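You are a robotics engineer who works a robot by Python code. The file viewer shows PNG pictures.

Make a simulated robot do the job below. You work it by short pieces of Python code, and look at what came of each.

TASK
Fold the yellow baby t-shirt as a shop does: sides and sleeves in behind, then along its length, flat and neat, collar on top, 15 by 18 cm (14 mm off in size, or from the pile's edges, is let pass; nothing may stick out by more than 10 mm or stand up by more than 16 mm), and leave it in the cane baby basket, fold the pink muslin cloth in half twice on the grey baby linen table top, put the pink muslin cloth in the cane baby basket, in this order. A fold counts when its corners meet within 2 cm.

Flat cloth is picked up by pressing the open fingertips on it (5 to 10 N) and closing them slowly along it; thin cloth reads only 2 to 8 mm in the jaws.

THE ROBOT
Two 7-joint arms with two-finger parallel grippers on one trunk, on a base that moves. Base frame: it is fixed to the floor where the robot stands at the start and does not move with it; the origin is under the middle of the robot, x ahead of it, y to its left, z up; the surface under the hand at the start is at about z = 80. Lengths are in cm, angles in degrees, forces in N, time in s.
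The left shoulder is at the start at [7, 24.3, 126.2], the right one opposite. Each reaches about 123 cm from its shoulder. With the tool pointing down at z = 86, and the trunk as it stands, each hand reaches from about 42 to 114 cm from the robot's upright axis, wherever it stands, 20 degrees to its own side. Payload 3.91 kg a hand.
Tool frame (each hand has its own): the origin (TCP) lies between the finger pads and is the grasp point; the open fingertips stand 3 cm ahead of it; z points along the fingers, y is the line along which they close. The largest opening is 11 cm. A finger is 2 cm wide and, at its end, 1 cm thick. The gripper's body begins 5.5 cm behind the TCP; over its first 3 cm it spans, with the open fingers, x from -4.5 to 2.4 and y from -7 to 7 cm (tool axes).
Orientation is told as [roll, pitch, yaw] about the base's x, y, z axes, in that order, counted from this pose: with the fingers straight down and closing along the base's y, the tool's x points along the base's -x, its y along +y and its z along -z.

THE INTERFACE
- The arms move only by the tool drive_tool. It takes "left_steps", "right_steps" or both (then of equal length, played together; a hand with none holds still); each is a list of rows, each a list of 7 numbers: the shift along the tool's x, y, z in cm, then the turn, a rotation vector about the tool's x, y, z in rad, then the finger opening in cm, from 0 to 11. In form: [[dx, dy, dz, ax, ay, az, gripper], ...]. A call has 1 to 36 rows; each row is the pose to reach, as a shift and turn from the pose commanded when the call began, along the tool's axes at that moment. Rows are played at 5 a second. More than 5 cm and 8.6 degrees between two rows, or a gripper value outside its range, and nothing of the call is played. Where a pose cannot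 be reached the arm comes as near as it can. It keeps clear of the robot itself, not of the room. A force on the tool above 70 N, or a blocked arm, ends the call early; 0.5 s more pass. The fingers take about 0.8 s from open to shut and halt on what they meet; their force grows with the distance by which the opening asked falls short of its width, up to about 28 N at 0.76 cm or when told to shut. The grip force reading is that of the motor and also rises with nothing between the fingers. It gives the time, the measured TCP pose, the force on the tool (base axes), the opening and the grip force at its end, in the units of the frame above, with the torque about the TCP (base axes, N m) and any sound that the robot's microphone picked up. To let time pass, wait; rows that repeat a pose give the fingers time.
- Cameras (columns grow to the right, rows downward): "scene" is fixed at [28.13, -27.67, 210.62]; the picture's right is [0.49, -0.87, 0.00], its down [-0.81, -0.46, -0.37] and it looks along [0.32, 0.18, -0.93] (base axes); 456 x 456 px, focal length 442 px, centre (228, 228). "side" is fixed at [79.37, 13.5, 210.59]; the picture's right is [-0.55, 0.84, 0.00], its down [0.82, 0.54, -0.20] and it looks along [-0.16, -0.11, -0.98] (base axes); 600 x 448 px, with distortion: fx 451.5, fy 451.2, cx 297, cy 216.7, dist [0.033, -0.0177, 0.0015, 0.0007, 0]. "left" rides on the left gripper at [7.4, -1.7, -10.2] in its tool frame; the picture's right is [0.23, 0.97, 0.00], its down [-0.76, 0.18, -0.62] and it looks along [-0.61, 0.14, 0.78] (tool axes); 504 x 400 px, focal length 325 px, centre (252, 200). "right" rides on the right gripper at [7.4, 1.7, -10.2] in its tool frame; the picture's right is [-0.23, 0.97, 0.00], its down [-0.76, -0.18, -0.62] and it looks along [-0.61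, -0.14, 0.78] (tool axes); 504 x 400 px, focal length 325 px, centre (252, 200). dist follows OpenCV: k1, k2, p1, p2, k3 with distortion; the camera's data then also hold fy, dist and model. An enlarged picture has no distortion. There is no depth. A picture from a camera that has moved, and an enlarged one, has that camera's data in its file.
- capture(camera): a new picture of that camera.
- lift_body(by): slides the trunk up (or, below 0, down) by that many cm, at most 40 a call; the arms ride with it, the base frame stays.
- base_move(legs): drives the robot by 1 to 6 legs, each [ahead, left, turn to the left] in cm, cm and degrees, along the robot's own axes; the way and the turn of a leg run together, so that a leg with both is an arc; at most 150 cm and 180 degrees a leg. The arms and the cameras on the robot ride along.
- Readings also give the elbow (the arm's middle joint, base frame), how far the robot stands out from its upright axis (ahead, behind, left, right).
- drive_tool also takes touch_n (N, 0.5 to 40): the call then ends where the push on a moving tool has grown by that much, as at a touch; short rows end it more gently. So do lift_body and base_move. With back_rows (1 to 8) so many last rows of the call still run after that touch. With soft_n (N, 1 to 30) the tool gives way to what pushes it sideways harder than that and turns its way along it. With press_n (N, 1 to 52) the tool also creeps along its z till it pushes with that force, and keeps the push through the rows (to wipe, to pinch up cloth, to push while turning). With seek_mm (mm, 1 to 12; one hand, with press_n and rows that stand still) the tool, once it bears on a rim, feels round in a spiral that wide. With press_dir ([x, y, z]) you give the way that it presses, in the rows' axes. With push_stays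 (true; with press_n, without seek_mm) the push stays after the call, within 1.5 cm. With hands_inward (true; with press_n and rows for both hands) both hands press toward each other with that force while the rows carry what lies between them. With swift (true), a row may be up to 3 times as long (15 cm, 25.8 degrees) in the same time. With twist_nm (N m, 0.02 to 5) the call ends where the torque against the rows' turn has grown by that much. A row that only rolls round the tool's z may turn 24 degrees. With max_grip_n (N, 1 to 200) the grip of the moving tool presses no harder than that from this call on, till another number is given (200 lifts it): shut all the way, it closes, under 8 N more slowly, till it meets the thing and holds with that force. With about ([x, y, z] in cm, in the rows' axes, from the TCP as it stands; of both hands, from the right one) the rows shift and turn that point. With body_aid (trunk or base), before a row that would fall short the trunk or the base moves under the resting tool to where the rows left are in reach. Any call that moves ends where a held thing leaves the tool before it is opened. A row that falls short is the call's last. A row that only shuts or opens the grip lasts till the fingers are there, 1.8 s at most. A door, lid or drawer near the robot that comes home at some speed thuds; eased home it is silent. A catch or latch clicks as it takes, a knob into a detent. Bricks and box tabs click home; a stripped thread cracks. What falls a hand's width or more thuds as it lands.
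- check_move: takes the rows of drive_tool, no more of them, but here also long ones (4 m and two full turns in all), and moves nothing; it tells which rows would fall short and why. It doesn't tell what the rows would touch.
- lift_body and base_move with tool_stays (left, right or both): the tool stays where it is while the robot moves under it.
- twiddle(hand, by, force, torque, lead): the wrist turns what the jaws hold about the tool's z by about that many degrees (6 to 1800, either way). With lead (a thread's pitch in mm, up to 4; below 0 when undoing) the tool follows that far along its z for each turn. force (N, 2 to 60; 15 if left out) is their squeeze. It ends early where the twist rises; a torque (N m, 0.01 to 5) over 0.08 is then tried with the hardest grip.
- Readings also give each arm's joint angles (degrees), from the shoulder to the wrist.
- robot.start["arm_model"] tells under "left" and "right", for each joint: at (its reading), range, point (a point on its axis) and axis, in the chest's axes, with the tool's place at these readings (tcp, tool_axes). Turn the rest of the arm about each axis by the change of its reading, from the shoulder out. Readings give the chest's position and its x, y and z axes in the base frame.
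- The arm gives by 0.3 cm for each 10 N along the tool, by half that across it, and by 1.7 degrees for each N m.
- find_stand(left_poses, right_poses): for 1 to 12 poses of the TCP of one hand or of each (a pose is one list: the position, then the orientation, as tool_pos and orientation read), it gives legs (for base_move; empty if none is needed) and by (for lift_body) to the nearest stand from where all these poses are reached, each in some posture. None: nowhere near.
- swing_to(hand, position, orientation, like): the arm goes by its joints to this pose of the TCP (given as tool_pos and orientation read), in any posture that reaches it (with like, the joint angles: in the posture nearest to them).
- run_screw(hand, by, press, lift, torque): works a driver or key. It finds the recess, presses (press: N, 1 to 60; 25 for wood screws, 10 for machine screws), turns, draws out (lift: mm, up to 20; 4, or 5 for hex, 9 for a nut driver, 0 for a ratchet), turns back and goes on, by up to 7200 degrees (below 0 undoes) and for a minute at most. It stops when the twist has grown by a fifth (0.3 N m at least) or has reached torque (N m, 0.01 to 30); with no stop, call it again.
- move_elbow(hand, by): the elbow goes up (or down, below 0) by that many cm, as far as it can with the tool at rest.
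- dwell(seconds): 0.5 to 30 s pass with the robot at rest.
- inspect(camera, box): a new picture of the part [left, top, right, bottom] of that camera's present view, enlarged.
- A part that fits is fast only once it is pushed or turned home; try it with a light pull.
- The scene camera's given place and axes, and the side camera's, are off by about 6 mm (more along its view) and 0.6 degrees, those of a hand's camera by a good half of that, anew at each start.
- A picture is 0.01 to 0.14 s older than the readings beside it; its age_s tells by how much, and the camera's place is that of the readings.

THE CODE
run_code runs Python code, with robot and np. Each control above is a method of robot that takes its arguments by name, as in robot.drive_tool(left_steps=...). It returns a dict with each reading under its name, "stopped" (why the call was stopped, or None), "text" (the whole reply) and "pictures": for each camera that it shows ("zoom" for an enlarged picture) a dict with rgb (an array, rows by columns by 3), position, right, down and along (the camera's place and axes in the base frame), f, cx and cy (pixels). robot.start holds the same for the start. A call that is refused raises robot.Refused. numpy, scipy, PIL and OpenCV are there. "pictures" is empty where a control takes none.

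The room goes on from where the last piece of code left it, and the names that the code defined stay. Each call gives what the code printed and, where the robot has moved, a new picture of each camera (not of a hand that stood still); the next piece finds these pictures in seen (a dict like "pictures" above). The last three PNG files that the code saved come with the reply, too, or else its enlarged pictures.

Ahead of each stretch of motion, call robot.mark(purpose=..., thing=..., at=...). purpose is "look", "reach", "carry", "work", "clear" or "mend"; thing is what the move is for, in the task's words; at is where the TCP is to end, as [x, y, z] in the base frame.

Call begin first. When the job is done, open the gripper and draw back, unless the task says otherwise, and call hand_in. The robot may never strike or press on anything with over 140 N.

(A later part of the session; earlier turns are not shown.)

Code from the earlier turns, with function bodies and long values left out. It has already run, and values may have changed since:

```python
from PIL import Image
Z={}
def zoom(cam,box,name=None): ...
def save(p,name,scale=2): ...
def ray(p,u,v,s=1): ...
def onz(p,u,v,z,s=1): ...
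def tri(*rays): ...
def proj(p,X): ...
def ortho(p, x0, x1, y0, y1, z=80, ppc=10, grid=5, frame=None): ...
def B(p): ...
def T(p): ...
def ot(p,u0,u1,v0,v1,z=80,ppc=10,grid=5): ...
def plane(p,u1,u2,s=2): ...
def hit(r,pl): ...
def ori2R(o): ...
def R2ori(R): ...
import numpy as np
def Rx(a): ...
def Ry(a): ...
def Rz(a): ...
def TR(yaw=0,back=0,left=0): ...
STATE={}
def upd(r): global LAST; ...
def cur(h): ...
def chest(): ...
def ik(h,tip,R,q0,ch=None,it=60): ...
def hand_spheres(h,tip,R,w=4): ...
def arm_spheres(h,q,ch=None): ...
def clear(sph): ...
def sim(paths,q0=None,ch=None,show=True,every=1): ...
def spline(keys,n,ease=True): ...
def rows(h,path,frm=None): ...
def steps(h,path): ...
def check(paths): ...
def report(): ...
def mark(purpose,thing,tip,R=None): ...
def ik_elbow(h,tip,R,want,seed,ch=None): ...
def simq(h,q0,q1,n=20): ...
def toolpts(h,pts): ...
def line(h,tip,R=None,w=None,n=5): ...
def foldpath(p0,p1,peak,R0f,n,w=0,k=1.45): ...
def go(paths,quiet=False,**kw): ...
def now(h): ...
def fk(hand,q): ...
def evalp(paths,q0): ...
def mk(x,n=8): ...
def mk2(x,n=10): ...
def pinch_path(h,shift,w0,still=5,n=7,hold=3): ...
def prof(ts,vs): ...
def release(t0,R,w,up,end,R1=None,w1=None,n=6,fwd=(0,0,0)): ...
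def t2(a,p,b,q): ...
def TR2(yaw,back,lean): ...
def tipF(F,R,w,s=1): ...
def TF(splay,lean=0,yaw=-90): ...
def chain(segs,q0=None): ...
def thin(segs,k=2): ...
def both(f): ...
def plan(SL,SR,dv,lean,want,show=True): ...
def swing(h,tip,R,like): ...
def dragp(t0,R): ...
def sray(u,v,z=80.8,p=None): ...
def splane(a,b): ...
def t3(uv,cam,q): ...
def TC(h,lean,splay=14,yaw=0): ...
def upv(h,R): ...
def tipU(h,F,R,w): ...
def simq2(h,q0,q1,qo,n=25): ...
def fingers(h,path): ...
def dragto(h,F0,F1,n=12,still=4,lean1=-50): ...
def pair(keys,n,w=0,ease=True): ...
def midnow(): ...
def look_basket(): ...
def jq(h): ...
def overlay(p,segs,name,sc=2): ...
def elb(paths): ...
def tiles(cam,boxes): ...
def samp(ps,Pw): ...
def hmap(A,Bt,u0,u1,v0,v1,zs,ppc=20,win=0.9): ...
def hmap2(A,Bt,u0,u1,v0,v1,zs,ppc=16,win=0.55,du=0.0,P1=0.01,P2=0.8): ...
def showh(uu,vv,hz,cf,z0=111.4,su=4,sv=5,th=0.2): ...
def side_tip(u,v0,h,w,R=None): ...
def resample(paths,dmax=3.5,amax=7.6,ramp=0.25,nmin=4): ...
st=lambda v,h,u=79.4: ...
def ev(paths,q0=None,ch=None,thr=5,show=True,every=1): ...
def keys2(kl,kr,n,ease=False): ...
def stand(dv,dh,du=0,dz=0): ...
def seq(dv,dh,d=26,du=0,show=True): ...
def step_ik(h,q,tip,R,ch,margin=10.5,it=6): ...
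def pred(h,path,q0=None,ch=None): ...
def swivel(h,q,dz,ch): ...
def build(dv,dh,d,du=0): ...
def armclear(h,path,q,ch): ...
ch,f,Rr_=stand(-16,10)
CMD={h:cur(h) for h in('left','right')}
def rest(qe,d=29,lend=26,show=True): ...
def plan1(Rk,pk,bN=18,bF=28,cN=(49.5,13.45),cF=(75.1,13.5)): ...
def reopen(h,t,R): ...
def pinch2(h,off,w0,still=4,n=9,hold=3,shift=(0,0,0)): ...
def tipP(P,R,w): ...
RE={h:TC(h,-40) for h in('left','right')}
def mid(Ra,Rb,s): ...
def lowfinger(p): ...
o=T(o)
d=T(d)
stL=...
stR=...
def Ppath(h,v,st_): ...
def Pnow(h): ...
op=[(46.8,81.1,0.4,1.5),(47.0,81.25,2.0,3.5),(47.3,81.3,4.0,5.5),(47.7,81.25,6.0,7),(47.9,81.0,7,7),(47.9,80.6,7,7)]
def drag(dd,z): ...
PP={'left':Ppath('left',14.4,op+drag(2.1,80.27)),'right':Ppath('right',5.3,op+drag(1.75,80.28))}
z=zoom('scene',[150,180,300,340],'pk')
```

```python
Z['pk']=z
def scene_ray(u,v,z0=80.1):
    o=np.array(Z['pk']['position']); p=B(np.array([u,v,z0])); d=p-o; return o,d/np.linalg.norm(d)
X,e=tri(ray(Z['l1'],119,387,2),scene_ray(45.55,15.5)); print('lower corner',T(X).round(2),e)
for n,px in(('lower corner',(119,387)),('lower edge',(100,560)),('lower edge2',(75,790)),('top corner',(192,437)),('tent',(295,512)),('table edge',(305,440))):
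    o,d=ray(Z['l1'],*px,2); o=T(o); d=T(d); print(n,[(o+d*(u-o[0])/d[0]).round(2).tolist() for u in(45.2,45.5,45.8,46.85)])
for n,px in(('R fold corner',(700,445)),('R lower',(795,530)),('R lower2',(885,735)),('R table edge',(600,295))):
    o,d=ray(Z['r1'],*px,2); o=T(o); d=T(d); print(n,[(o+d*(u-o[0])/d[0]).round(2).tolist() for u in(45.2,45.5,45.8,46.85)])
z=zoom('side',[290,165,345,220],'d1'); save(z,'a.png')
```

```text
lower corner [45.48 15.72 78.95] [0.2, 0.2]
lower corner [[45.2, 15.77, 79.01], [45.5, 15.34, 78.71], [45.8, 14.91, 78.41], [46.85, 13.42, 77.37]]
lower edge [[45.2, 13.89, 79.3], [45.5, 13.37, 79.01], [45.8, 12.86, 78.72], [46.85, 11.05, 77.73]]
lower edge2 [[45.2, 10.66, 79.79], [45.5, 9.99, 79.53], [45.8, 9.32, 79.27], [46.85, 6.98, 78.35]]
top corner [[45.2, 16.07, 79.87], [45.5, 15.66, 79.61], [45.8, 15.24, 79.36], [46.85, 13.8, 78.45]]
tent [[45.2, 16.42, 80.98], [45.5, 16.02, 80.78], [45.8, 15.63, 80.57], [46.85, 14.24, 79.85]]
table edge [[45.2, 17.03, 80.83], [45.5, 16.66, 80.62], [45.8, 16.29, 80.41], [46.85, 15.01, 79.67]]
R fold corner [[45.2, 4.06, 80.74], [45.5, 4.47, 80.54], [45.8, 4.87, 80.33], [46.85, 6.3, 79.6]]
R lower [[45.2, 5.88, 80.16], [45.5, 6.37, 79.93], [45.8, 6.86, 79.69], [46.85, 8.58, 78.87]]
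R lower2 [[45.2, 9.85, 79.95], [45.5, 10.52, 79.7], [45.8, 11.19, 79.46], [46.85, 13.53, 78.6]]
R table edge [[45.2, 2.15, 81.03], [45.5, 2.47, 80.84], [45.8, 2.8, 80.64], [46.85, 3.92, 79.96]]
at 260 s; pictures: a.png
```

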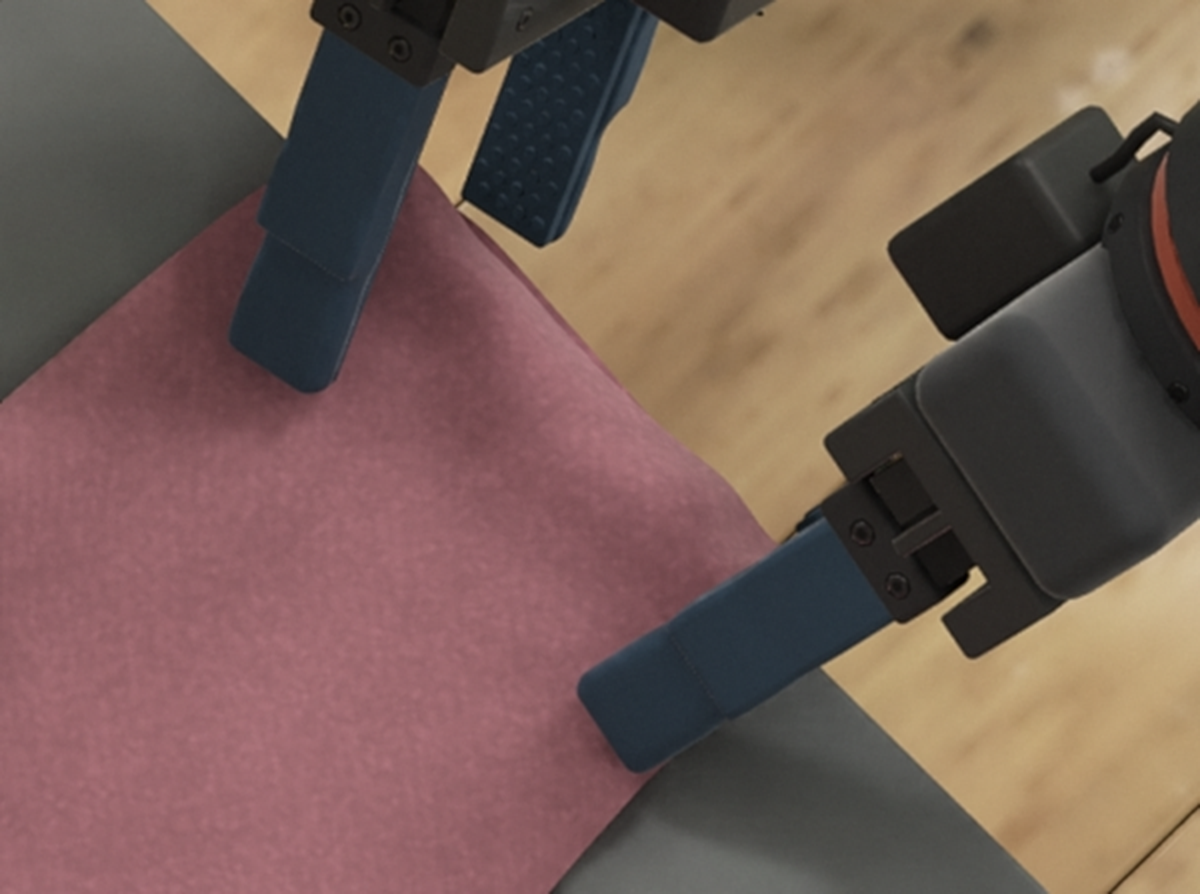

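```python
def Lpath(h,st_):
    R=RE[h]; y=R[:,1] if R[2,1]>0 else -R[:,1]
    return [(np.array([u,v,z])+y*w/2,R,w) for u,v,z,w in st_]
def Lnow(h):
    t,R=cur(h); y=R[:,1] if R[2,1]>0 else -R[:,1]; return (t-y*STATE[h+'_gripper_width']/2).round(2)
print(Lnow('left'),Lnow('right'))
def scoop(u0,v0,v1): return [(u0,v0,76.2,7),(u0+0.3,v0+(v1-v0)*0.3,76.6,7),(45.7,v0+(v1-v0)*0.7,76.9,7),(46.2,v1,77.2,7),(46.3,v1,77.6,7),(46.3,v1,78.2,7),(46.27,v1,78.8,7),(46.25,v1,79.4,7),(46.3,v1,79.9,7),(46.35,v1,80.1,7)]
PP={'left':Lpath('left',scoop(44.65,14.35,14.95)),'right':Lpath('right',scoop(44.3,5.36,5.15))}
print([lowfinger(p) for p in PP['left']])
mark('mend','pink muslin cloth',PP['left'][-1][0],RE['left'])
r=go(PP); print(Lnow('left'),Lnow('right'))
z=zoom('left',[120,70,300,213],'l1'); save(z,'a.png')
z=zoom('right',[220,70,400,213],'r1'); save(z,'b.png')
z=zoom('scene',[150,180,300,340],'pk'); Image.fromarray(ot(z,42,78,-8,28,ppc=25,z=80.1,grid=2)).save('c.png')
```

```text
[44.64 14.35 75.8 ] [44.27  5.35 75.79]
[0.5, 0.9, 1.0, 0.5, 0.4, 0.4, 0.4, 0.4, 0.4, 0.3]
t 261.9 stopped None
  left tip [49.01 14.85 82.34] z [ 0.62 -0.25 -0.74] y [ 0.76 -0.    0.64] F [ 0.15  0.24 -0.1 ] w 6.98 gf 0.0 elbow [-13.63  25.67 110.5 ] q [18.5, 42.7, -51.2, 100.5, 53.1, -39.0, -91.8]
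  right tip [48.99  5.22 82.35] z [ 0.62  0.24 -0.74] y [-0.77 -0.   -0.64] F [-0.21 -0.46  0.1 ] w 7.02 gf 0.0 elbow [ 60.19 -40.93 114.3 ] q [49.0, 18.4, -101.9, 99.4, 5.3, -88.6, 36.4]
  chest [  1.61 -34.65 149.21] {}
[46.34 14.85 80.09] [46.31  5.21 80.09]
at 262 s; pictures: scene, right, left, side, a.png, b.png, c.png
```

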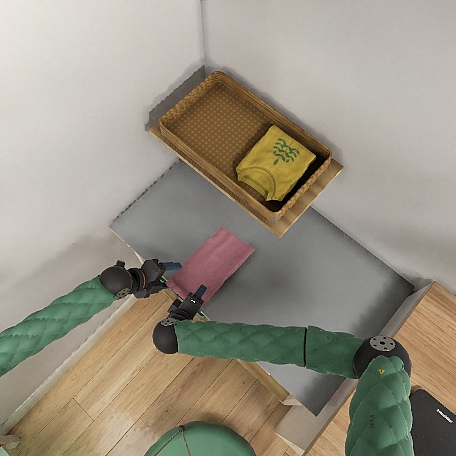

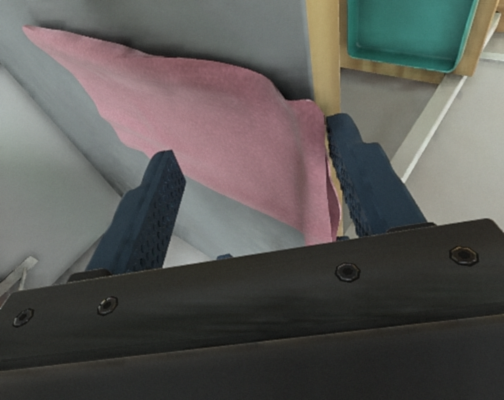

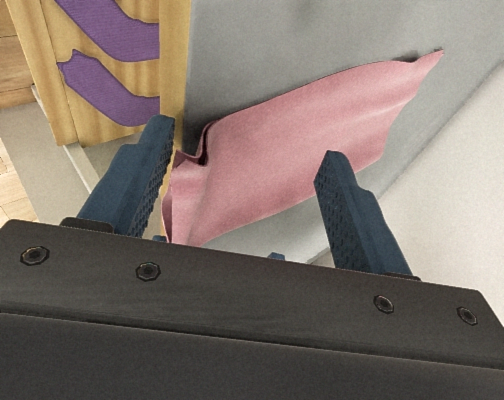

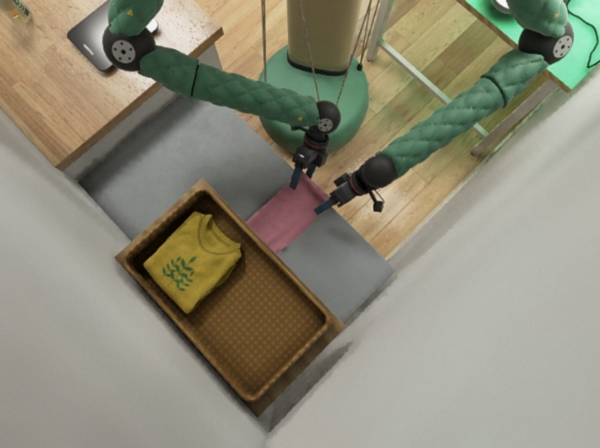

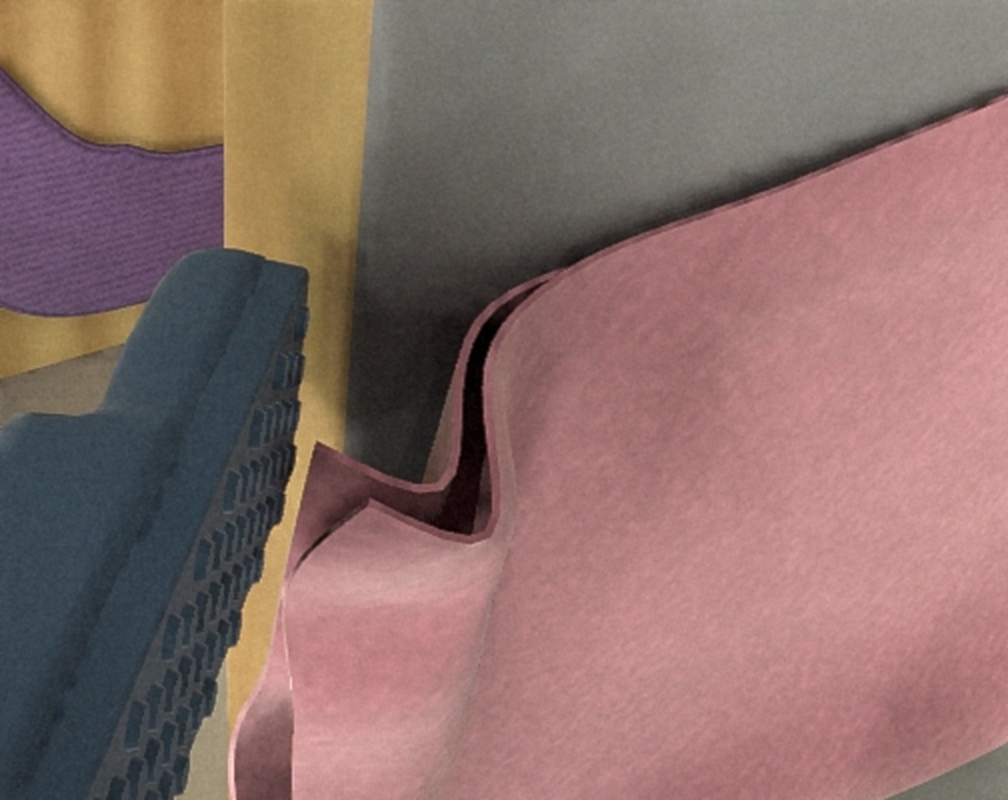

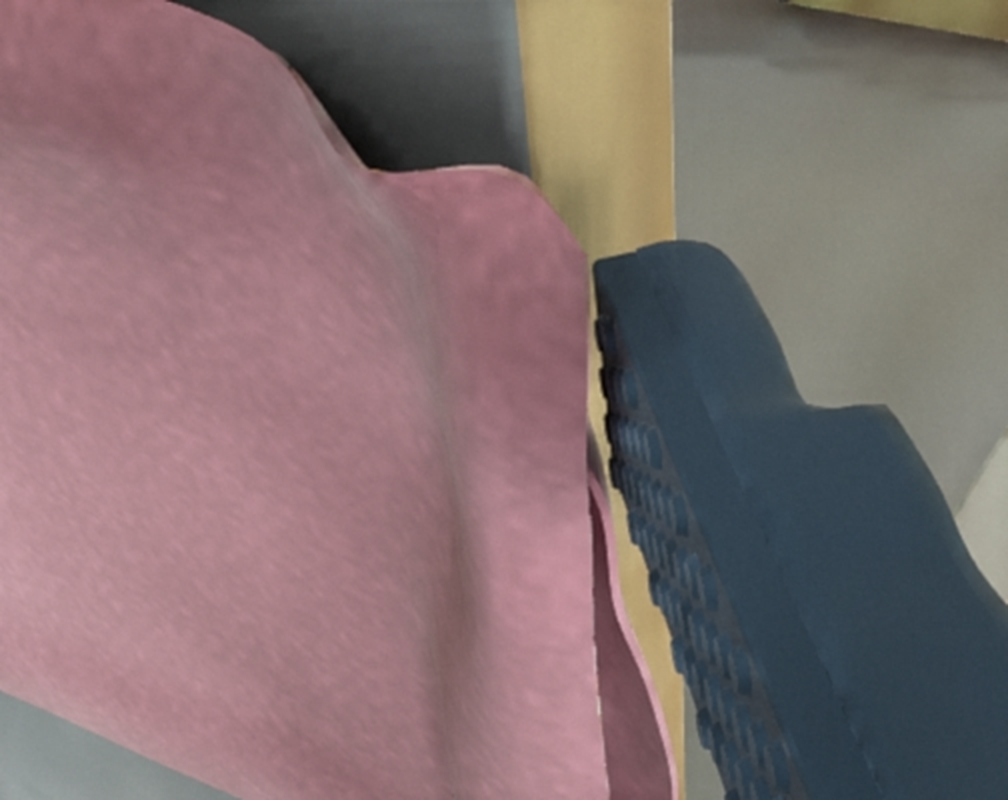

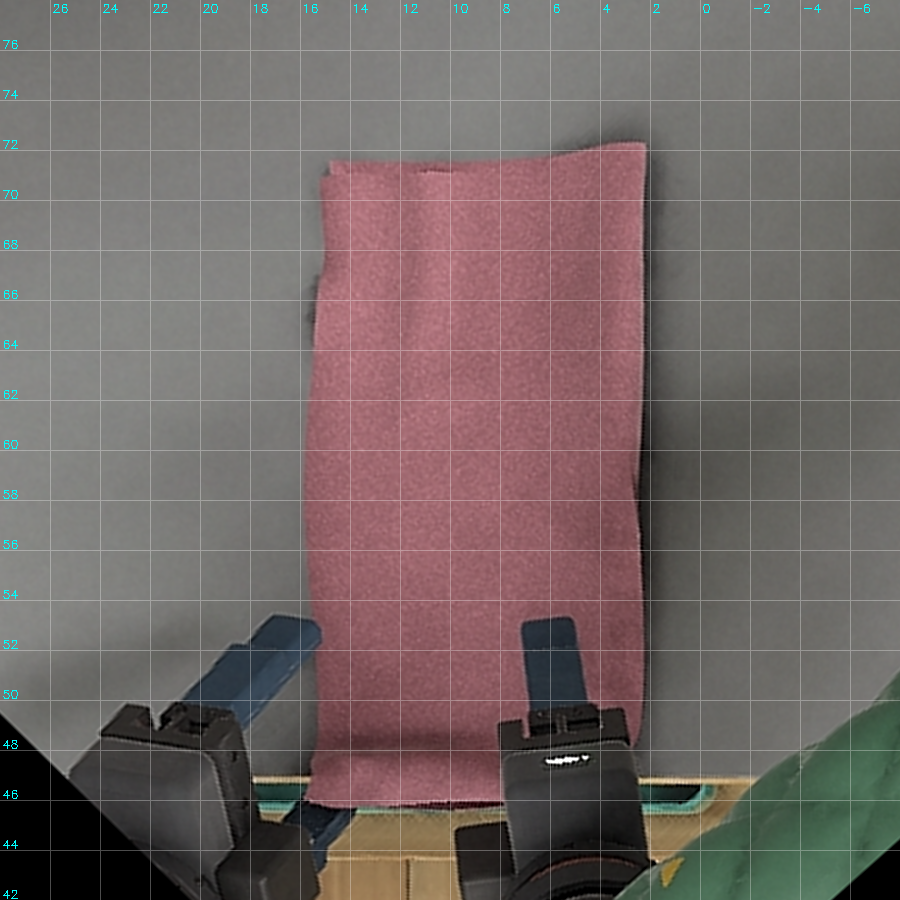

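```python
Z['pk']=z
for n,px in(('lower corner',(318,443)),('lower crest',(445,487)),('lower base',(480,330)),('lower flat',(560,268)),('top corner',(368,502)),('top crest',(485,535)),('finger tip',(308,270))):
    o,d=ray(Z['l1'],*px,2); o=T(o); d=T(d); print(n,[(o+d*(v-o[1])/d[1]).round(2).tolist() for v in(15.5,15.8)])
t,R=cur('left'); print(Lnow('left')+R[:,0], T(Z['l1']['position']))
for n,px,vs in(('R fold corner',(585,255),(3.6,4.0,4.4)),('R bulge',(500,168),(2.6,3.0,3.4)),('R lower',(598,485),(6,6.5,7)),('finger tip',(597,265),(4.24,))):
    o,d=ray(Z['r1'],*px,2); o=T(o); d=T(d); print(n,[(o+d*(v-o[1])/d[1]).round(2).tolist() for v in vs])
t,R=cur('right'); print(Lnow('right')+R[:,0])
```

```text
lower corner [[45.57, 15.5, 81.37], [45.42, 15.8, 81.62]]
lower crest [[46.18, 15.5, 82.13], [46.01, 15.8, 82.36]]
lower base [[47.31, 15.5, 80.8], [47.1, 15.8, 81.07]]
lower flat [[48.32, 15.5, 80.42], [48.08, 15.8, 80.7]]
top corner [[45.61, 15.5, 82.02], [45.45, 15.8, 82.25]]
top crest [[46.2, 15.5, 82.65], [46.03, 15.8, 82.86]]
finger tip [[46.41, 15.5, 79.69], [46.24, 15.8, 79.99]]
[46.5  15.82 79.9 ] [40.59 25.29 89.61]
R fold corner [[46.13, 3.6, 80.57], [46.38, 4.0, 80.16], [46.64, 4.4, 79.74]]
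R bulge [[46.46, 2.6, 81.04], [46.77, 3.0, 80.59], [47.07, 3.4, 80.14]]
R lower [[46.15, 6.0, 80.56], [46.4, 6.5, 80.15], [46.65, 7.0, 79.74]]
finger tip [[46.4, 4.24, 79.98]]
[46.46  4.24 79.91]
at 262 s; pictures: none, as the robot has not moved
```

```python
def Lpose(h,L,lean,w,splay=14):
    R=TC(h,lean,splay=splay); y=R[:,1] if R[2,1]>0 else -R[:,1]; return (np.array(L,float)+y*w/2,R,w)
VV={'left':14.85,'right':5.2}
PP={h:[Lpose(h,(46.33,VV[h],80.09-0.35*s),-40-30*s,7-2.5*s) for s in(0.1,0.3,0.55,0.8,0.95,1)] for h in VV}
qe,wv,O=ev(PP); print([lowfinger(p) for p in PP['left']]); check(PP)
PC2={h:spline([(0,(46.3,VV[h],80.2),TC(h,-70),0),(1,(38.7,VV[h],83),TC(h,-40),0)],5) for h in VV}; qe,wv2,O2=ev(PC2,qe)
PD_={h:foldpath((38.7,VV[h],83),(60.5,VV[h],81),7.5,lambda s,h=h:TC(h,-40+48*s,splay=14+4*s),10) for h in VV}; qe,wv2,O2=ev(PD_,qe)
```

```text
{'l arm wallL': (4.6, 5), 'arms': (3.1, 5)}
   left elbow v 25.6 30.5 z 110.0 115.1 end [-14.  31. 115.] q [ 25.  49. -73.  95.  59.   9. -99.] q4max 100.0
   right elbow v -40.0 -35.3 z 110.1 114.1 end [ 55. -36. 110.] q [  44.   11. -109.   89.  -20. -105.   35.] q4max 98.0
[0.4, 0.3, 0.3, 0.3, 0.3, 0.3]
{'left': (np.float64(0.8), np.float64(7.5)), 'right': (np.float64(0.8), np.float64(7.5))} every row is in reach
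{'arms': (3.1, 4)}
   left elbow v 28.8 30.1 z 114.3 116.6 end [-21.  30. 117.] q [ 16.  54. -57. 108.  51. -31. -85.] q4max 108.0
   right elbow v -39.9 -36.6 z 108.5 109.3 end [ 54. -40. 108.] q [ 41.  14. -98. 102.  -2. -96.  34.] q4max 102.0
{'l arm shelf': (4.8, 9), 'l arm wallL': (3.2, 3), 'l hand shelf': (4.5, 9), 'r arm shelf': (3.9, 9), 'r hand shelf': (4.5, 9), 'arms': (3.2, 0)}
   left elbow v 24.2 31.9 z 114.3 116.9 end [ 15.  24. 114.] q [ 46.  22. -66.  67.  70. -84. -85.] q4max 110.0
   right elbow v -50.4 -40.7 z 109.1 115.0 end [ 61. -50. 114.] q [ 43.  28. -75.  86.  58. -60.  -1.] q4max 108.0
at 262 s; pictures: scene, side
```

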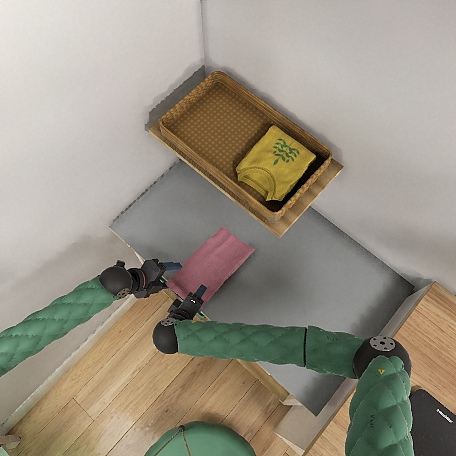

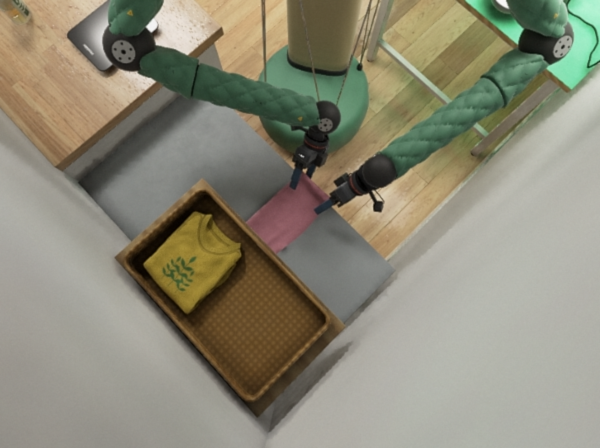

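```python
for dz in(-6,-9,-12):
    q0={'left':swivel('left',jq('left'),dz,chest()),'right':jq('right')}; print('==',dz,q0['left'].round())
    qe,wv,O=ev(PP,q0); print([round(x[0][5]) for x in O['left']])
    qe,wv2,O2=ev(PC2,qe); qe,wv2,O2=ev(PD_,qe)
```

```text
== -6 [   8.   34.  -34.  100.   52.  -49. -103.]
{'arms': (3.1, 5)}
   left elbow v 12.0 17.7 z 102.0 104.3 end [-21.  12. 102.] q [  -2.   31.  -27.   95.   93.  -23. -157.] q4max 100.0
   right elbow v -40.0 -35.3 z 110.1 114.1 end [ 55. -36. 110.] q [  44.   11. -109.   89.  -20. -105.   35.] q4max 98.0
[-46, -39, -29, -22, -23, -23]
{'arms': (3.1, 4)}
   left elbow v 13.1 14.8 z 103.0 104.8 end [-24.  15. 105.] q [  -4.   37.  -24.  108.   53.  -50. -108.] q4max 108.0
   right elbow v -39.9 -36.6 z 108.5 109.3 end [ 54. -40. 108.] q [ 41.  14. -98. 102.  -2. -96.  34.] q4max 102.0
{'l arm shelf': (4.8, 9), 'l hand shelf': (4.5, 9), 'r arm shelf': (3.9, 9), 'r hand shelf': (4.5, 9), 'arms': (3.2, 0)}
   left elbow v 15.6 19.2 z 104.1 107.1 end [ 14.  16. 107.] q [ 35.  14. -42.  67.  49. -96. -92.] q4max 110.0
   right elbow v -50.4 -40.7 z 109.1 115.0 end [ 61. -50. 114.] q [ 43.  28. -75.  86.  58. -60.  -1.] q4max 108.0
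== -9 [   4.   28.  -26.  100.   50.  -55. -109.]
{'arms': (3.1, 5)}
   left elbow v 6.8 12.4 z 99.7 101.0 end [-20.   7. 100.] q [  -5.   26.  -19.   95.   87.  -30. -157.] q4max 100.0
   right elbow v -40.0 -35.3 z 110.1 114.1 end [ 55. -36. 110.] q [  44.   11. -109.   89.  -20. -105.   35.] q4max 98.0
[-52, -45, -37, -31, -30, -30]
{'arms': (3.1, 4)}
   left elbow v 7.7 10.2 z 100.4 102.2 end [-24.  10. 102.] q [  -7.   31.  -18.  108.   51.  -55. -112.] q4max 108.0
   right elbow v -39.9 -36.6 z 108.5 109.3 end [ 54. -40. 108.] q [ 41.  14. -98. 102.  -2. -96.  34.] q4max 102.0
{'l arm shelf': (4.8, 9), 'l hand shelf': (4.5, 9), 'r arm shelf': (3.9, 9), 'r hand shelf': (4.5, 9), 'arms': (3.2, 0)}
   left elbow v 11.1 15.7 z 101.7 105.8 end [ 14.  14. 106.] q [ 33.  12. -36.  67.  44. -99. -95.] q4max 110.0
   right elbow v -50.4 -40.7 z 109.1 115.0 end [ 61. -50. 114.] q [ 43.  28. -75.  86.  58. -60.  -1.] q4max 108.0
== -12 [   1.   20.  -17.  100.   47.  -61. -116.]
{'arms': (3.1, 5)}
   left elbow v 0.2 5.7 z 97.3 98.0 end [-18.   0.  97.] q [  -7.   18.  -10.   95.   81.  -39. -159.] q4max 100.0
   right elbow v -40.0 -35.3 z 110.1 114.1 end [ 55. -36. 110.] q [  44.   11. -109.   89.  -20. -105.   35.] q4max 98.0
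[-58, -52, -46, -41, -39, -39]
{'arms': (3.1, 4)}
   left elbow v 0.7 3.7 z 97.8 99.3 end [-22.   4.  99.] q [  -9.   23.  -10.  108.   49.  -62. -119.] q4max 108.0
   right elbow v -39.9 -36.6 z 108.5 109.3 end [ 54. -40. 108.] q [ 41.  14. -98. 102.  -2. -96.  34.] q4max 102.0
{'l arm shelf': (4.8, 9), 'l hand shelf': (4.5, 9), 'r arm shelf': (3.9, 9), 'r hand shelf': (4.5, 9), 'arms': (3.2, 0)}
   left elbow v 4.7 11.1 z 98.9 104.4 end [ 15.  11. 104.] q [  30.    8.  -29.   67.   37. -102.  -98.] q4max 110.0
   right elbow v -50.4 -40.7 z 109.1 115.0 end [ 61. -50. 114.] q [ 43.  28. -75.  86.  58. -60.  -1.] q4max 108.0
at 262 s; pictures: none, as the robot has not moved
```

```python
import inspect as _i
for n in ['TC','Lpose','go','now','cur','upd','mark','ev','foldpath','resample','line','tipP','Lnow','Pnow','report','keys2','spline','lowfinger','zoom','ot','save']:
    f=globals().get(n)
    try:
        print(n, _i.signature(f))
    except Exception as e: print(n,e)
for n in ['PP','PC2','PD_','VV','CMD']:
    x=globals().get(n)
    print(n, type(x), (list(x.keys()) if isinstance(x,dict) else None))
print(CMD)
print(now('left'), now('right'))
print(Lnow('left'),Lnow('right'))
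z=zoom('scene',[150,180,300,340]); im=ot(z,42,78,-8,28,ppc=25,z=80.1,grid=2)
print(type(im))
```

```text
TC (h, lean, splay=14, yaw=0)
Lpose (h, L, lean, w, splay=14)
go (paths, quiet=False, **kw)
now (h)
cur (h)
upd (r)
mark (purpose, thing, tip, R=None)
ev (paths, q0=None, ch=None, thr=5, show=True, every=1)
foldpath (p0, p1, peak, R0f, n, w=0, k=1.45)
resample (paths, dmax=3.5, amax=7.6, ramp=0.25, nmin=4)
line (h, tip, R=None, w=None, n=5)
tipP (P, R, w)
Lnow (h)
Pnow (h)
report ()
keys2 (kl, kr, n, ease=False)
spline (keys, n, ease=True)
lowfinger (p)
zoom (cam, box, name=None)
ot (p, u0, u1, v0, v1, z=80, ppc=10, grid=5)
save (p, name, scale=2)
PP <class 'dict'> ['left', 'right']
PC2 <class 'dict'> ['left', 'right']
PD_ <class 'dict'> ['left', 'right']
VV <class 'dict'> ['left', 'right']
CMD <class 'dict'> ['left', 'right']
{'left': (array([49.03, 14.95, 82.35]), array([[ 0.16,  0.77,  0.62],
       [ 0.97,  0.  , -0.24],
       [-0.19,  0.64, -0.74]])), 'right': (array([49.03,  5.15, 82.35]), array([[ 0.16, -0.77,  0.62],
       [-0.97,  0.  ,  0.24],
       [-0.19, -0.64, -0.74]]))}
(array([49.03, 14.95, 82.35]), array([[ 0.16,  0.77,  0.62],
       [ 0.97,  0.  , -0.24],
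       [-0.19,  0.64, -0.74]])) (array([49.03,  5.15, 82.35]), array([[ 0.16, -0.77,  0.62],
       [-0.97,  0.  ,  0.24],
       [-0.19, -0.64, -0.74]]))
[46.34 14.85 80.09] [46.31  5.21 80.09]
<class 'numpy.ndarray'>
at 262 s; pictures: 425_zoom.png
```

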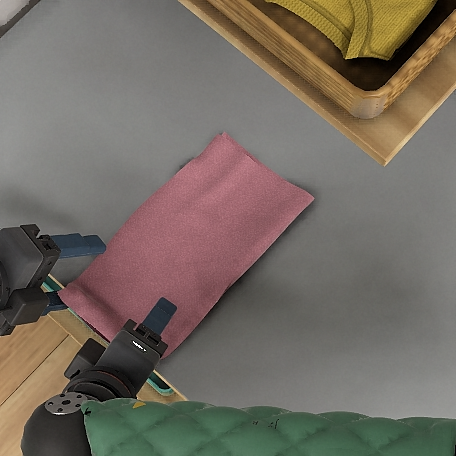

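```python
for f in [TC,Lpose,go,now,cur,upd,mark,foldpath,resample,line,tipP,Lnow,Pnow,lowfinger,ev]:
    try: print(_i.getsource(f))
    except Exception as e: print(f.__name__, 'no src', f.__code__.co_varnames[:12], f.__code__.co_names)
a=zoom('left',[120,70,300,213]); b=zoom('right',[220,70,400,213])
print(len(PP['left']),len(PC2['left']),len(PD_['left']))
for p in PP['left']: print(p[0],p[2], lowfinger(p))
```

```text
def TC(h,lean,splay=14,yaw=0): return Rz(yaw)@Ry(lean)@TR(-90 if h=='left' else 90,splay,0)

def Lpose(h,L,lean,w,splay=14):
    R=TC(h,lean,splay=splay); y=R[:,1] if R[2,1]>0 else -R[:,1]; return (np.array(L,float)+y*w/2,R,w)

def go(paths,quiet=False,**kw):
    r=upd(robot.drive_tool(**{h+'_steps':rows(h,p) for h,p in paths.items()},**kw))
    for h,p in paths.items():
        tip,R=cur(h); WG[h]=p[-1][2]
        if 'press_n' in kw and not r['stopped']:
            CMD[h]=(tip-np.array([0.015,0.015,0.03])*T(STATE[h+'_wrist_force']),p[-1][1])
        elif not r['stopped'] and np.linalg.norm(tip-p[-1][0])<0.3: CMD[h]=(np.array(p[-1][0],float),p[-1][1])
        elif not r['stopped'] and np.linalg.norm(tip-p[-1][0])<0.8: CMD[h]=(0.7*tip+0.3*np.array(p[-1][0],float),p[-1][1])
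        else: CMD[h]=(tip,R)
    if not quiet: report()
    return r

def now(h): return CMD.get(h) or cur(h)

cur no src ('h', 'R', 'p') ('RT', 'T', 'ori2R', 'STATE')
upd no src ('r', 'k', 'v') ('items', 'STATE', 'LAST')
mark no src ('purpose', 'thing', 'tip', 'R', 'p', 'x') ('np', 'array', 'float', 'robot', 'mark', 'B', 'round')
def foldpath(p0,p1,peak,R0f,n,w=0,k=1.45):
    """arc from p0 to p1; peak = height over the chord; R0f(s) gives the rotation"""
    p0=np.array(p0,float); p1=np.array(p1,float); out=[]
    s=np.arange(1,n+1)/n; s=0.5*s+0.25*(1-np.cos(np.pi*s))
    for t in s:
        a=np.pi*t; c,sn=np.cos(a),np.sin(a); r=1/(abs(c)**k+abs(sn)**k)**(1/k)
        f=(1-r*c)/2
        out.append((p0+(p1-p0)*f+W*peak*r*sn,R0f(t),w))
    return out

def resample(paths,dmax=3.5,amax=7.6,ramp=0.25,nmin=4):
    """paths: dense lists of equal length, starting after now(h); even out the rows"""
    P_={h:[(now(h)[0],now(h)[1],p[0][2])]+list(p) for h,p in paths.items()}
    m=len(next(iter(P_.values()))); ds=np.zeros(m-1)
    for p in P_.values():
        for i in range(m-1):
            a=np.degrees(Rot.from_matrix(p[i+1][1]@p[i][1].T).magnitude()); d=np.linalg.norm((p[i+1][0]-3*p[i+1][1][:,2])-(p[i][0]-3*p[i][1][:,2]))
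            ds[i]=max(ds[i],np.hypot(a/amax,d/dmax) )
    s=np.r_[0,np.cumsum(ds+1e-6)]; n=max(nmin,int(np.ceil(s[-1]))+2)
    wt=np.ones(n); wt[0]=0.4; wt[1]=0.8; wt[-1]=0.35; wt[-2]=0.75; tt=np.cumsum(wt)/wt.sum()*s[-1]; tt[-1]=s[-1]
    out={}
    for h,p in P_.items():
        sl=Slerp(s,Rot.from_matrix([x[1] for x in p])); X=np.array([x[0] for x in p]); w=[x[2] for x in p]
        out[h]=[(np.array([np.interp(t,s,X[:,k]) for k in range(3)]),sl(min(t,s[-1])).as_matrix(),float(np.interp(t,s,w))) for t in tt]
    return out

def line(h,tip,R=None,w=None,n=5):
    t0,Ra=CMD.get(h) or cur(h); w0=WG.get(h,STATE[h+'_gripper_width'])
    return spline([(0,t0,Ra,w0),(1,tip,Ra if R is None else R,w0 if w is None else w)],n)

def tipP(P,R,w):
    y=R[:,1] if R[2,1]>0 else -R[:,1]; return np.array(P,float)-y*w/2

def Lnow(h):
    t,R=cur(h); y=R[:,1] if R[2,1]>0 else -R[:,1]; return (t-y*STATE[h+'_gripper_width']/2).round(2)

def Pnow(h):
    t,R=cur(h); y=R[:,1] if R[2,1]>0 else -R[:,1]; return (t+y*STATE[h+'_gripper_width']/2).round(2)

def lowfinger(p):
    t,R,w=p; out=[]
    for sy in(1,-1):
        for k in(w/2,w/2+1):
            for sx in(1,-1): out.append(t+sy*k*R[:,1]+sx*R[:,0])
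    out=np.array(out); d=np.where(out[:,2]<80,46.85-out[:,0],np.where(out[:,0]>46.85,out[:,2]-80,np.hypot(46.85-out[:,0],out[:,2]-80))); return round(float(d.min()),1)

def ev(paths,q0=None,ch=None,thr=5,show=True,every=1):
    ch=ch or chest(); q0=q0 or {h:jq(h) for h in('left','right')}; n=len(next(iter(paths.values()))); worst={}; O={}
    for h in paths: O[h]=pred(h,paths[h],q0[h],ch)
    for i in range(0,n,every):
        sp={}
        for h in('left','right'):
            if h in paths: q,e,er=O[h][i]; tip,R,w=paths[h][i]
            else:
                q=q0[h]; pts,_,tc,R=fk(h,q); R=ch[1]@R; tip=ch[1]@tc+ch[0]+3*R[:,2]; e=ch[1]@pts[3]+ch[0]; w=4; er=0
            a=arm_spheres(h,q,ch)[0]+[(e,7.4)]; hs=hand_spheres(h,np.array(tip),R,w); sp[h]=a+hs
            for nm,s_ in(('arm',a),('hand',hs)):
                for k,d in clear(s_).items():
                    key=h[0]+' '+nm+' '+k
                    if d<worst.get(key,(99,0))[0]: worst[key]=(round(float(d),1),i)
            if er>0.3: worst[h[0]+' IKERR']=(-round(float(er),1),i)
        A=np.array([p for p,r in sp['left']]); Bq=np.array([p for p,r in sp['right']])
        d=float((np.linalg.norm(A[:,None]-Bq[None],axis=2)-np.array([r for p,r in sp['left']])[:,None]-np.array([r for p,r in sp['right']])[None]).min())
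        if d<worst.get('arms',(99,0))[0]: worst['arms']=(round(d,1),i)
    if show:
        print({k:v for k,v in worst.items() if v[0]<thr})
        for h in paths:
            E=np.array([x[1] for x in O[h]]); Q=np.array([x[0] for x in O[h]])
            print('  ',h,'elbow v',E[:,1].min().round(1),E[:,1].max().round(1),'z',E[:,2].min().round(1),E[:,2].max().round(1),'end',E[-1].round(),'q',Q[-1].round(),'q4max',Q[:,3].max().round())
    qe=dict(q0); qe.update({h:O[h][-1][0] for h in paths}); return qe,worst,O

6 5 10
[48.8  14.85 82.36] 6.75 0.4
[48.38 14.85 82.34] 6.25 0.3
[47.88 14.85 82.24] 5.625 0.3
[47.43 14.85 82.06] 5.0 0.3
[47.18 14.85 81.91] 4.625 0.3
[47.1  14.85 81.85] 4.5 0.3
at 262 s; pictures: 426_zoom.png, 427_zoom.png
```

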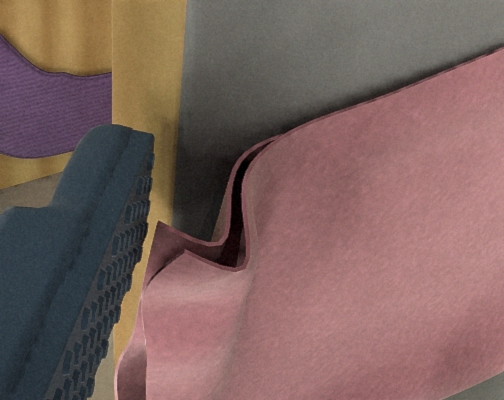

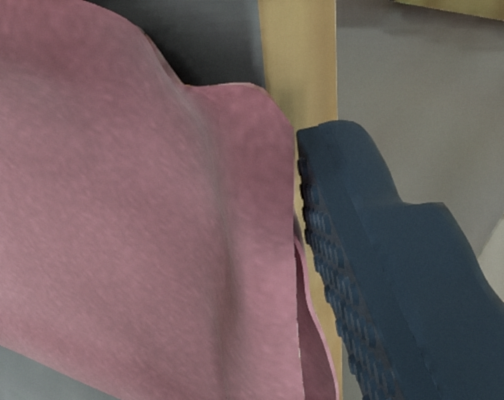

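```python
from PIL import Image
s1=zoom('scene',[155,265,195,305]); 
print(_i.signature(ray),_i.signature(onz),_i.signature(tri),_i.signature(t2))
def proj(p,X):
    d=B(np.array(X,float))-np.array(p['position']); zz=d@np.array(p['along'])
    return np.array([p['cx']+p['f']*(d@np.array(p['right']))/zz,p['cy']+p['f']*(d@np.array(p['down']))/zz])
sd=robot.capture(camera='side')['pictures']['side']
print(proj(sd,(46.5,15,80)),proj(sd,(46.5,3,80)))
c=proj(sd,(47,9,80)); s2=zoom('side',[int(c[0]-40),int(c[1]-30),int(c[0]+40),int(c[1]+30)])
for h,p in(('left',a),('right',b)):
    t,R=cur(h); L=Lnow(h)
    for dx in(1,-1):
        for dz in (0,-1,-2,-3):
            print(h,dx,dz,proj(p,L+dx*R[:,0]+dz*R[:,2]).round())
```

```text
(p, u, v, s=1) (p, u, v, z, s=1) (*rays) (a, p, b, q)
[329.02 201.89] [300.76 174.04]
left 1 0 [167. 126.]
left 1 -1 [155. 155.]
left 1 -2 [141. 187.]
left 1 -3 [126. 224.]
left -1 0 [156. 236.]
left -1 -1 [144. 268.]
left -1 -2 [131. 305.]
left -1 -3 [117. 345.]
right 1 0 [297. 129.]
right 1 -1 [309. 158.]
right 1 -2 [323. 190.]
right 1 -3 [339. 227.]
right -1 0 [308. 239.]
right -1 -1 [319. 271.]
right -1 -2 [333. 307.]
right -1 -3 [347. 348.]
at 262 s; pictures: 428_zoom.png, 430_zoom.png
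```

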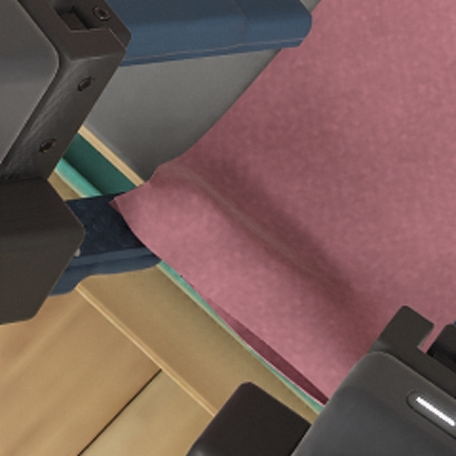

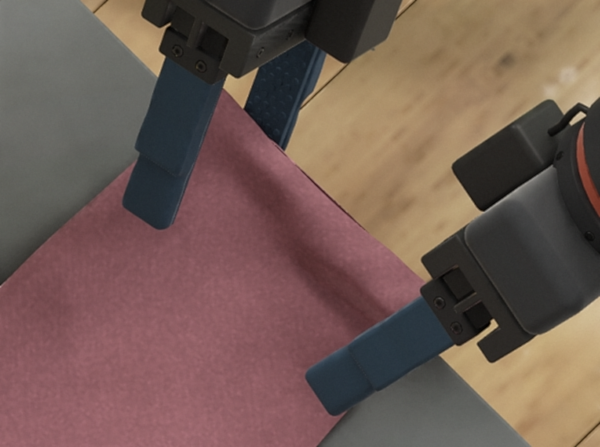

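```python
print(t2(s1,(112,200),a,(160,222)))
print(t2(s1,(112,200),a,(185,250)))
print(t2(s1,(162,163),a,(250,150)))
ch=chest()
q0={'left':swivel('left',jq('left'),-6,ch),'right':jq('right')}
print(q0)
```

```text
Traceback (most recent call last):
  File "code158", line 1, in <module>
    print(t2(s1,(112,200),a,(160,222)))
          ~~^^^^^^^^^^^^^^^^^^^^^^^^^^
  File "code36", line 3, in t2
    X,e=tri(ray(Z[a],*p,2),ray(Z[b],*q,2)); return T(X),e
                ~^^^
TypeError: unhashable type: 'dict'
at 262 s; pictures: none, as the robot has not moved
```

```python
def tt(pa,p,pb,q):
    X,e=tri(ray(pa,*p),ray(pb,*q)); return T(X).round(2),np.round(e,2)
print(tt(s1,(112,200),a,(160,222)))
print(tt(s1,(112,200),a,(185,250)))
print(tt(s1,(162,163),a,(250,150)))
ch=chest()
sw=swivel('left',jq('left'),-6,ch); print(sw)
```

```text
(array([45.74, 15.46, 81.33]), array([0.13, 0.13]))
(array([45.76, 15.33, 81.88]), array([0.05, 0.05]))
(array([47.59, 15.48, 80.55]), array([0.06, 0.06]))
[   8.5    34.21  -34.41  100.5    51.54  -48.87 -102.74]
at 262 s; pictures: none, as the robot has not moved
```

```python
robot.mark(purpose='reach',thing='pink muslin cloth',at=[float(x) for x in B(np.array([47.1,14.85,81.85])).round(1)])
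r=upd(robot.move_elbow(hand='left',by=-6)); report()
print(Lnow('left'),Lnow('right'))
qe,wst,O=ev(PP)
if np.linalg.norm(Lnow('left')-[46.34,14.85,80.09])<0.25 and not r['stopped']:
    r=go(PP); print([k for k in r if 'leant' in k]); print(Lnow('left'),Lnow('right'))
a=zoom('left',[120,70,300,213]); b=zoom('right',[220,70,400,213]); s1=zoom('scene',[155,265,215,325])
```

```text
t 263.2 stopped None
  left tip [48.97 14.89 82.29] z [ 0.62 -0.25 -0.74] y [0.76 0.   0.64] F [-0.02  0.1   0.2 ] w 6.98 gf 0.1 elbow [-15.05  17.68 104.3 ] q [8.5, 34.3, -34.4, 100.4, 51.7, -48.9, -102.9]
  right tip [49.    5.24 82.33] z [ 0.62  0.24 -0.74] y [-0.77 -0.   -0.64] F [-0.12  0.08  0.2 ] w 7.02 gf 0.0 elbow [ 60.19 -40.93 114.2 ] q [49.0, 18.3, -101.9, 99.3, 5.4, -88.6, 36.3]
  chest [  1.6  -34.71 149.17] {}
[46.3  14.88 80.04] [46.31  5.23 80.07]
{'arms': (3.1, 5)}
   left elbow v 11.9 17.7 z 101.9 104.3 end [-21.  12. 102.] q [  -2.   31.  -27.   95.   93.  -23. -157.] q4max 100.0
   right elbow v -40.0 -35.3 z 110.1 114.1 end [ 55. -36. 110.] q [  44.   11. -109.   89.  -20. -105.   35.] q4max 98.0
t 265.4 stopped None
  left tip [47.09 14.72 81.82] z [ 0.91 -0.24 -0.33] y [0.34 0.01 0.94] F [-1.15 -0.36  0.7 ] w 4.46 gf 0.2 elbow [-21.04  14.21 103.7 ] q [-0.4, 34.8, -31.8, 95.8, 98.3, -19.2, -159.0]
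  right tip [47.05  5.24 81.87] z [ 0.91  0.24 -0.33] y [-0.34 -0.   -0.94] F [ 0.04 -0.2   0.  ] w 4.5 gf 0.1 elbow [ 55.72 -34.54 112.  ] q [48.0, 9.7, -113.7, 90.0, -15.8, -106.8, 38.4]
  chest [  1.43 -34.71 149.16] {}
[]
[46.33 14.7  79.72] [46.29  5.23 79.75]
at 265 s; pictures: scene, right, left, side, 433_zoom.png, 434_zoom.png, 435_zoom.png
```

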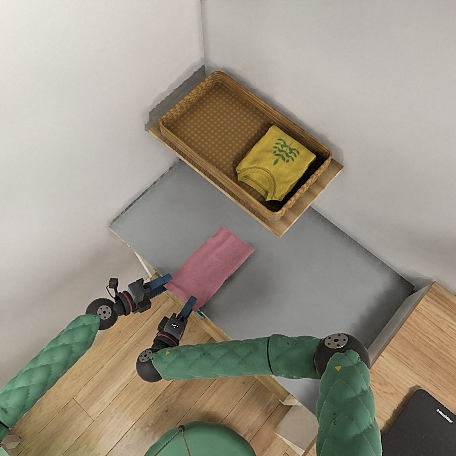

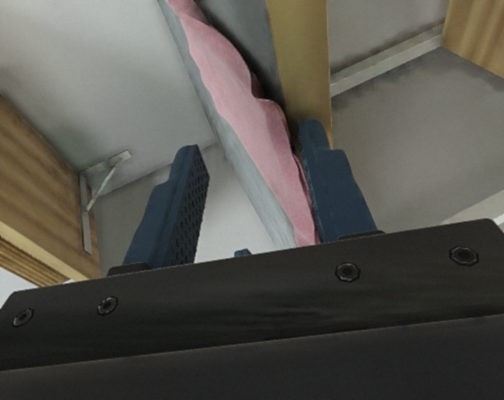

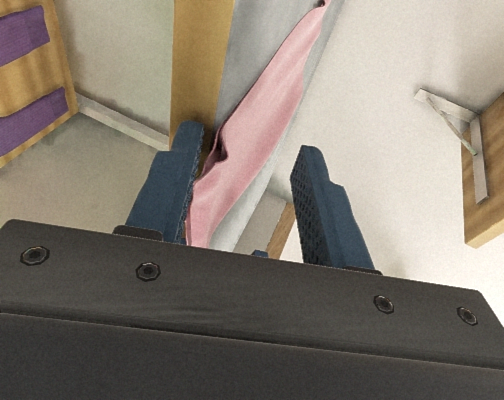

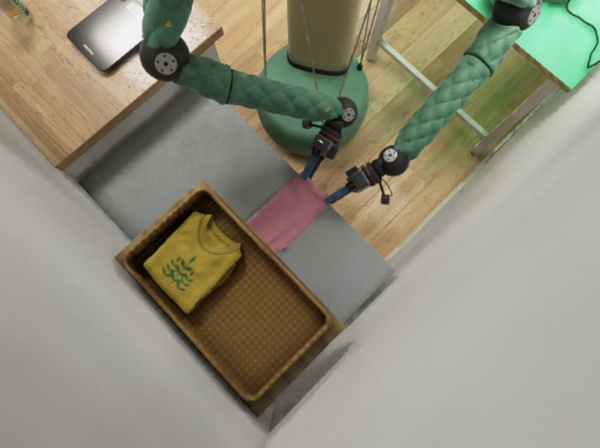

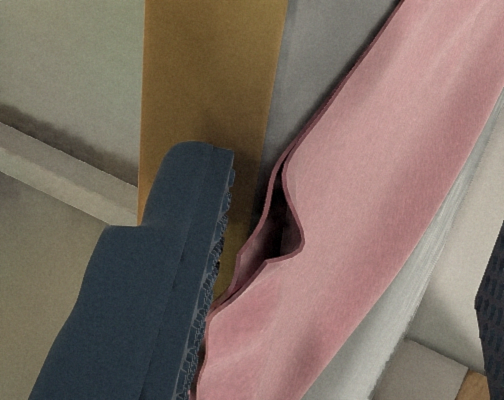

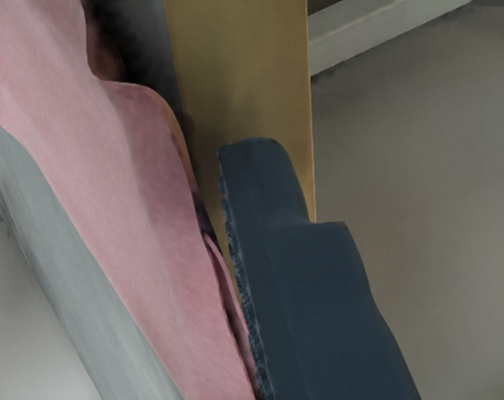

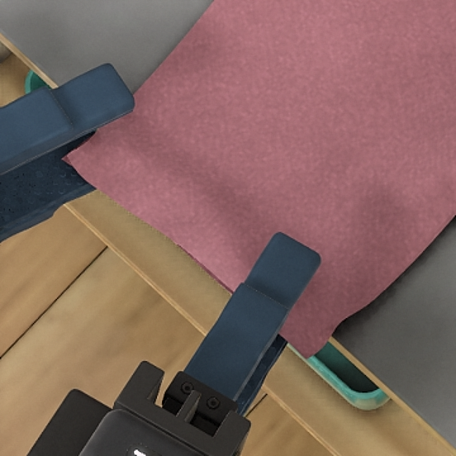

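```python
c=proj(sd,(47,9,80)); s2=zoom('side',[int(c[0]-30),int(c[1]-24),int(c[0]+30),int(c[1]+21)])
print(tt(s1,(63,158),a,(265,261)))
print(tt(s1,(63,158),a,(238,262)))
print(tt(s1,(310,357),b,(145,87)))
print(tt(s1,(310,357),b,(170,110)))
for uv in [(63,158),(95,190),(175,245),(225,288),(290,340),(310,357)]:
    print(uv,[T(onz(s1,*uv,zz)).round(2) for zz in (80.2,80.8)])
for h,p in(('left',a),('right',b)):
    t,R=cur(h); L=Lnow(h)
    for dx in(1,-1):
        print(h,dx,[ (proj(p,L+dx*R[:,0]+dz*R[:,2]).round(),proj(s1,L+dx*R[:,0]+dz*R[:,2]).round(),proj(s2,L+dx*R[:,0]+dz*R[:,2]).round()) for dz in (0,-1)])
    P=Pnow(h); print('P',P,[(proj(s1,P+dx*R[:,0]).round(),proj(s2,P+dx*R[:,0]).round()) for dx in(1,-1)])
```

```text
(array([44.87, 15.26, 80.89]), array([0.01, 0.01]))
(array([44.8 , 15.26, 80.58]), array([0.15, 0.15]))
(array([45.78,  2.41, 80.82]), array([0.23, 0.23]))
(array([45.7 ,  2.61, 80.59]), array([0.04, 0.04]))
(63, 158) [array([44.94, 15.46, 80.2 ]), array([44.89, 15.3 , 80.8 ])]
(95, 190) [array([44.87, 13.6 , 80.2 ]), array([44.81, 13.44, 80.8 ])]
(175, 245) [array([45.39,  9.7 , 80.2 ]), array([45.33,  9.56, 80.8 ])]
(225, 288) [array([45.46,  7.05, 80.2 ]), array([45.41,  6.92, 80.8 ])]
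(290, 340) [array([45.67,  3.75, 80.2 ]), array([45.62,  3.63, 80.8 ])]
(310, 357) [array([45.71,  2.71, 80.2 ]), array([45.65,  2.6 , 80.8 ])]
left 1 [(array([247., 142.]), array([ 90., 129.]), array([473., 386.])), (array([239., 171.]), array([ 68., 139.]), array([501., 368.]))]
left -1 [(array([229., 250.]), array([116., 168.]), array([438., 329.])), (array([222., 282.]), array([ 94., 178.]), array([466., 311.]))]
P [47.84 14.73 83.92] [(array([102.,  73.]), array([447., 389.])), (array([129., 112.]), array([411., 331.]))]
right 1 [(array([216., 147.]), array([296., 318.]), array([207., 122.])), (array([223., 176.]), array([284., 338.]), array([223.,  93.]))]
right -1 [(array([233., 254.]), array([252., 293.]), array([263., 154.])), (array([241., 286.]), array([240., 313.]), array([279., 126.]))]
P [47.82  5.24 83.98] [(array([316., 266.]), array([172., 117.])), (array([270., 240.]), array([230., 150.]))]
at 265 s; pictures: 437_zoom.png
```

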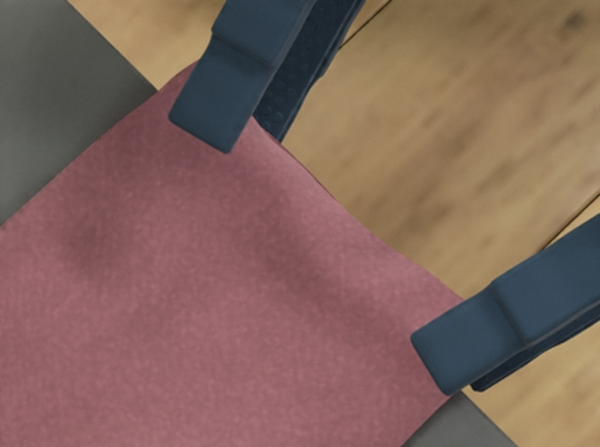

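```python
L0={h:Lnow(h) for h in('left','right')}
ws=[3.6,2.6,1.6,0.7,0.0,0.0]
ss=[0.15,0.4,0.65,0.9,1,1]
PCL={h:[Lpose(h,(46.33+0.17*s,L0[h][1],79.75+0.45*s),-70,w) for s,w in zip(ss,ws)] for h in L0}
print([lowfinger(p) for p in PCL['right']])
qe,wst,O=ev(PCL)
mark('reach','pink muslin cloth',PCL['left'][-1][0],PCL['left'][-1][1])
r=go(PCL); print([k for k in r if 'leant' in k])
a=zoom('left',[150,80,330,223]); b=zoom('right',[190,80,370,223]); s1=zoom('scene',[155,265,215,325])
```

```text
[0.3, 0.2, 0.2, 0.2, 0.2, 0.2]
{'arms': (2.9, 0)}
   left elbow v 11.1 14.6 z 101.5 103.3 end [-21.  11. 102.] q [  -3.   31.  -27.   93.   96.  -24. -162.] q4max 95.0
   right elbow v -35.9 -35.7 z 109.7 110.5 end [ 54. -36. 110.] q [  44.   10. -110.   87.  -20. -104.   36.] q4max 89.0
t 266.8 stopped None
  left tip [46.51 14.57 80.26] z [ 0.91 -0.24 -0.33] y [0.34 0.   0.94] F [-0.92  0.    2.5 ] w 0.22 gf 21.5 elbow [-21.15  12.86 103.  ] q [-1.5, 33.3, -30.3, 94.3, 100.1, -20.4, -162.7]
  right tip [46.51  5.29 80.32] z [ 0.91  0.24 -0.33] y [-0.34 -0.   -0.94] F [ 0.77 -0.24  4.3 ] w 0.22 gf 28.3 elbow [ 54.88 -34.01 111.49] q [47.2, 8.6, -114.5, 87.8, -15.8, -106.3, 39.4]
  chest [  1.39 -34.74 149.21] {}
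[]
at 267 s; pictures: scene, right, left, side, 439_zoom.png, 440_zoom.png, 441_zoom.png
```

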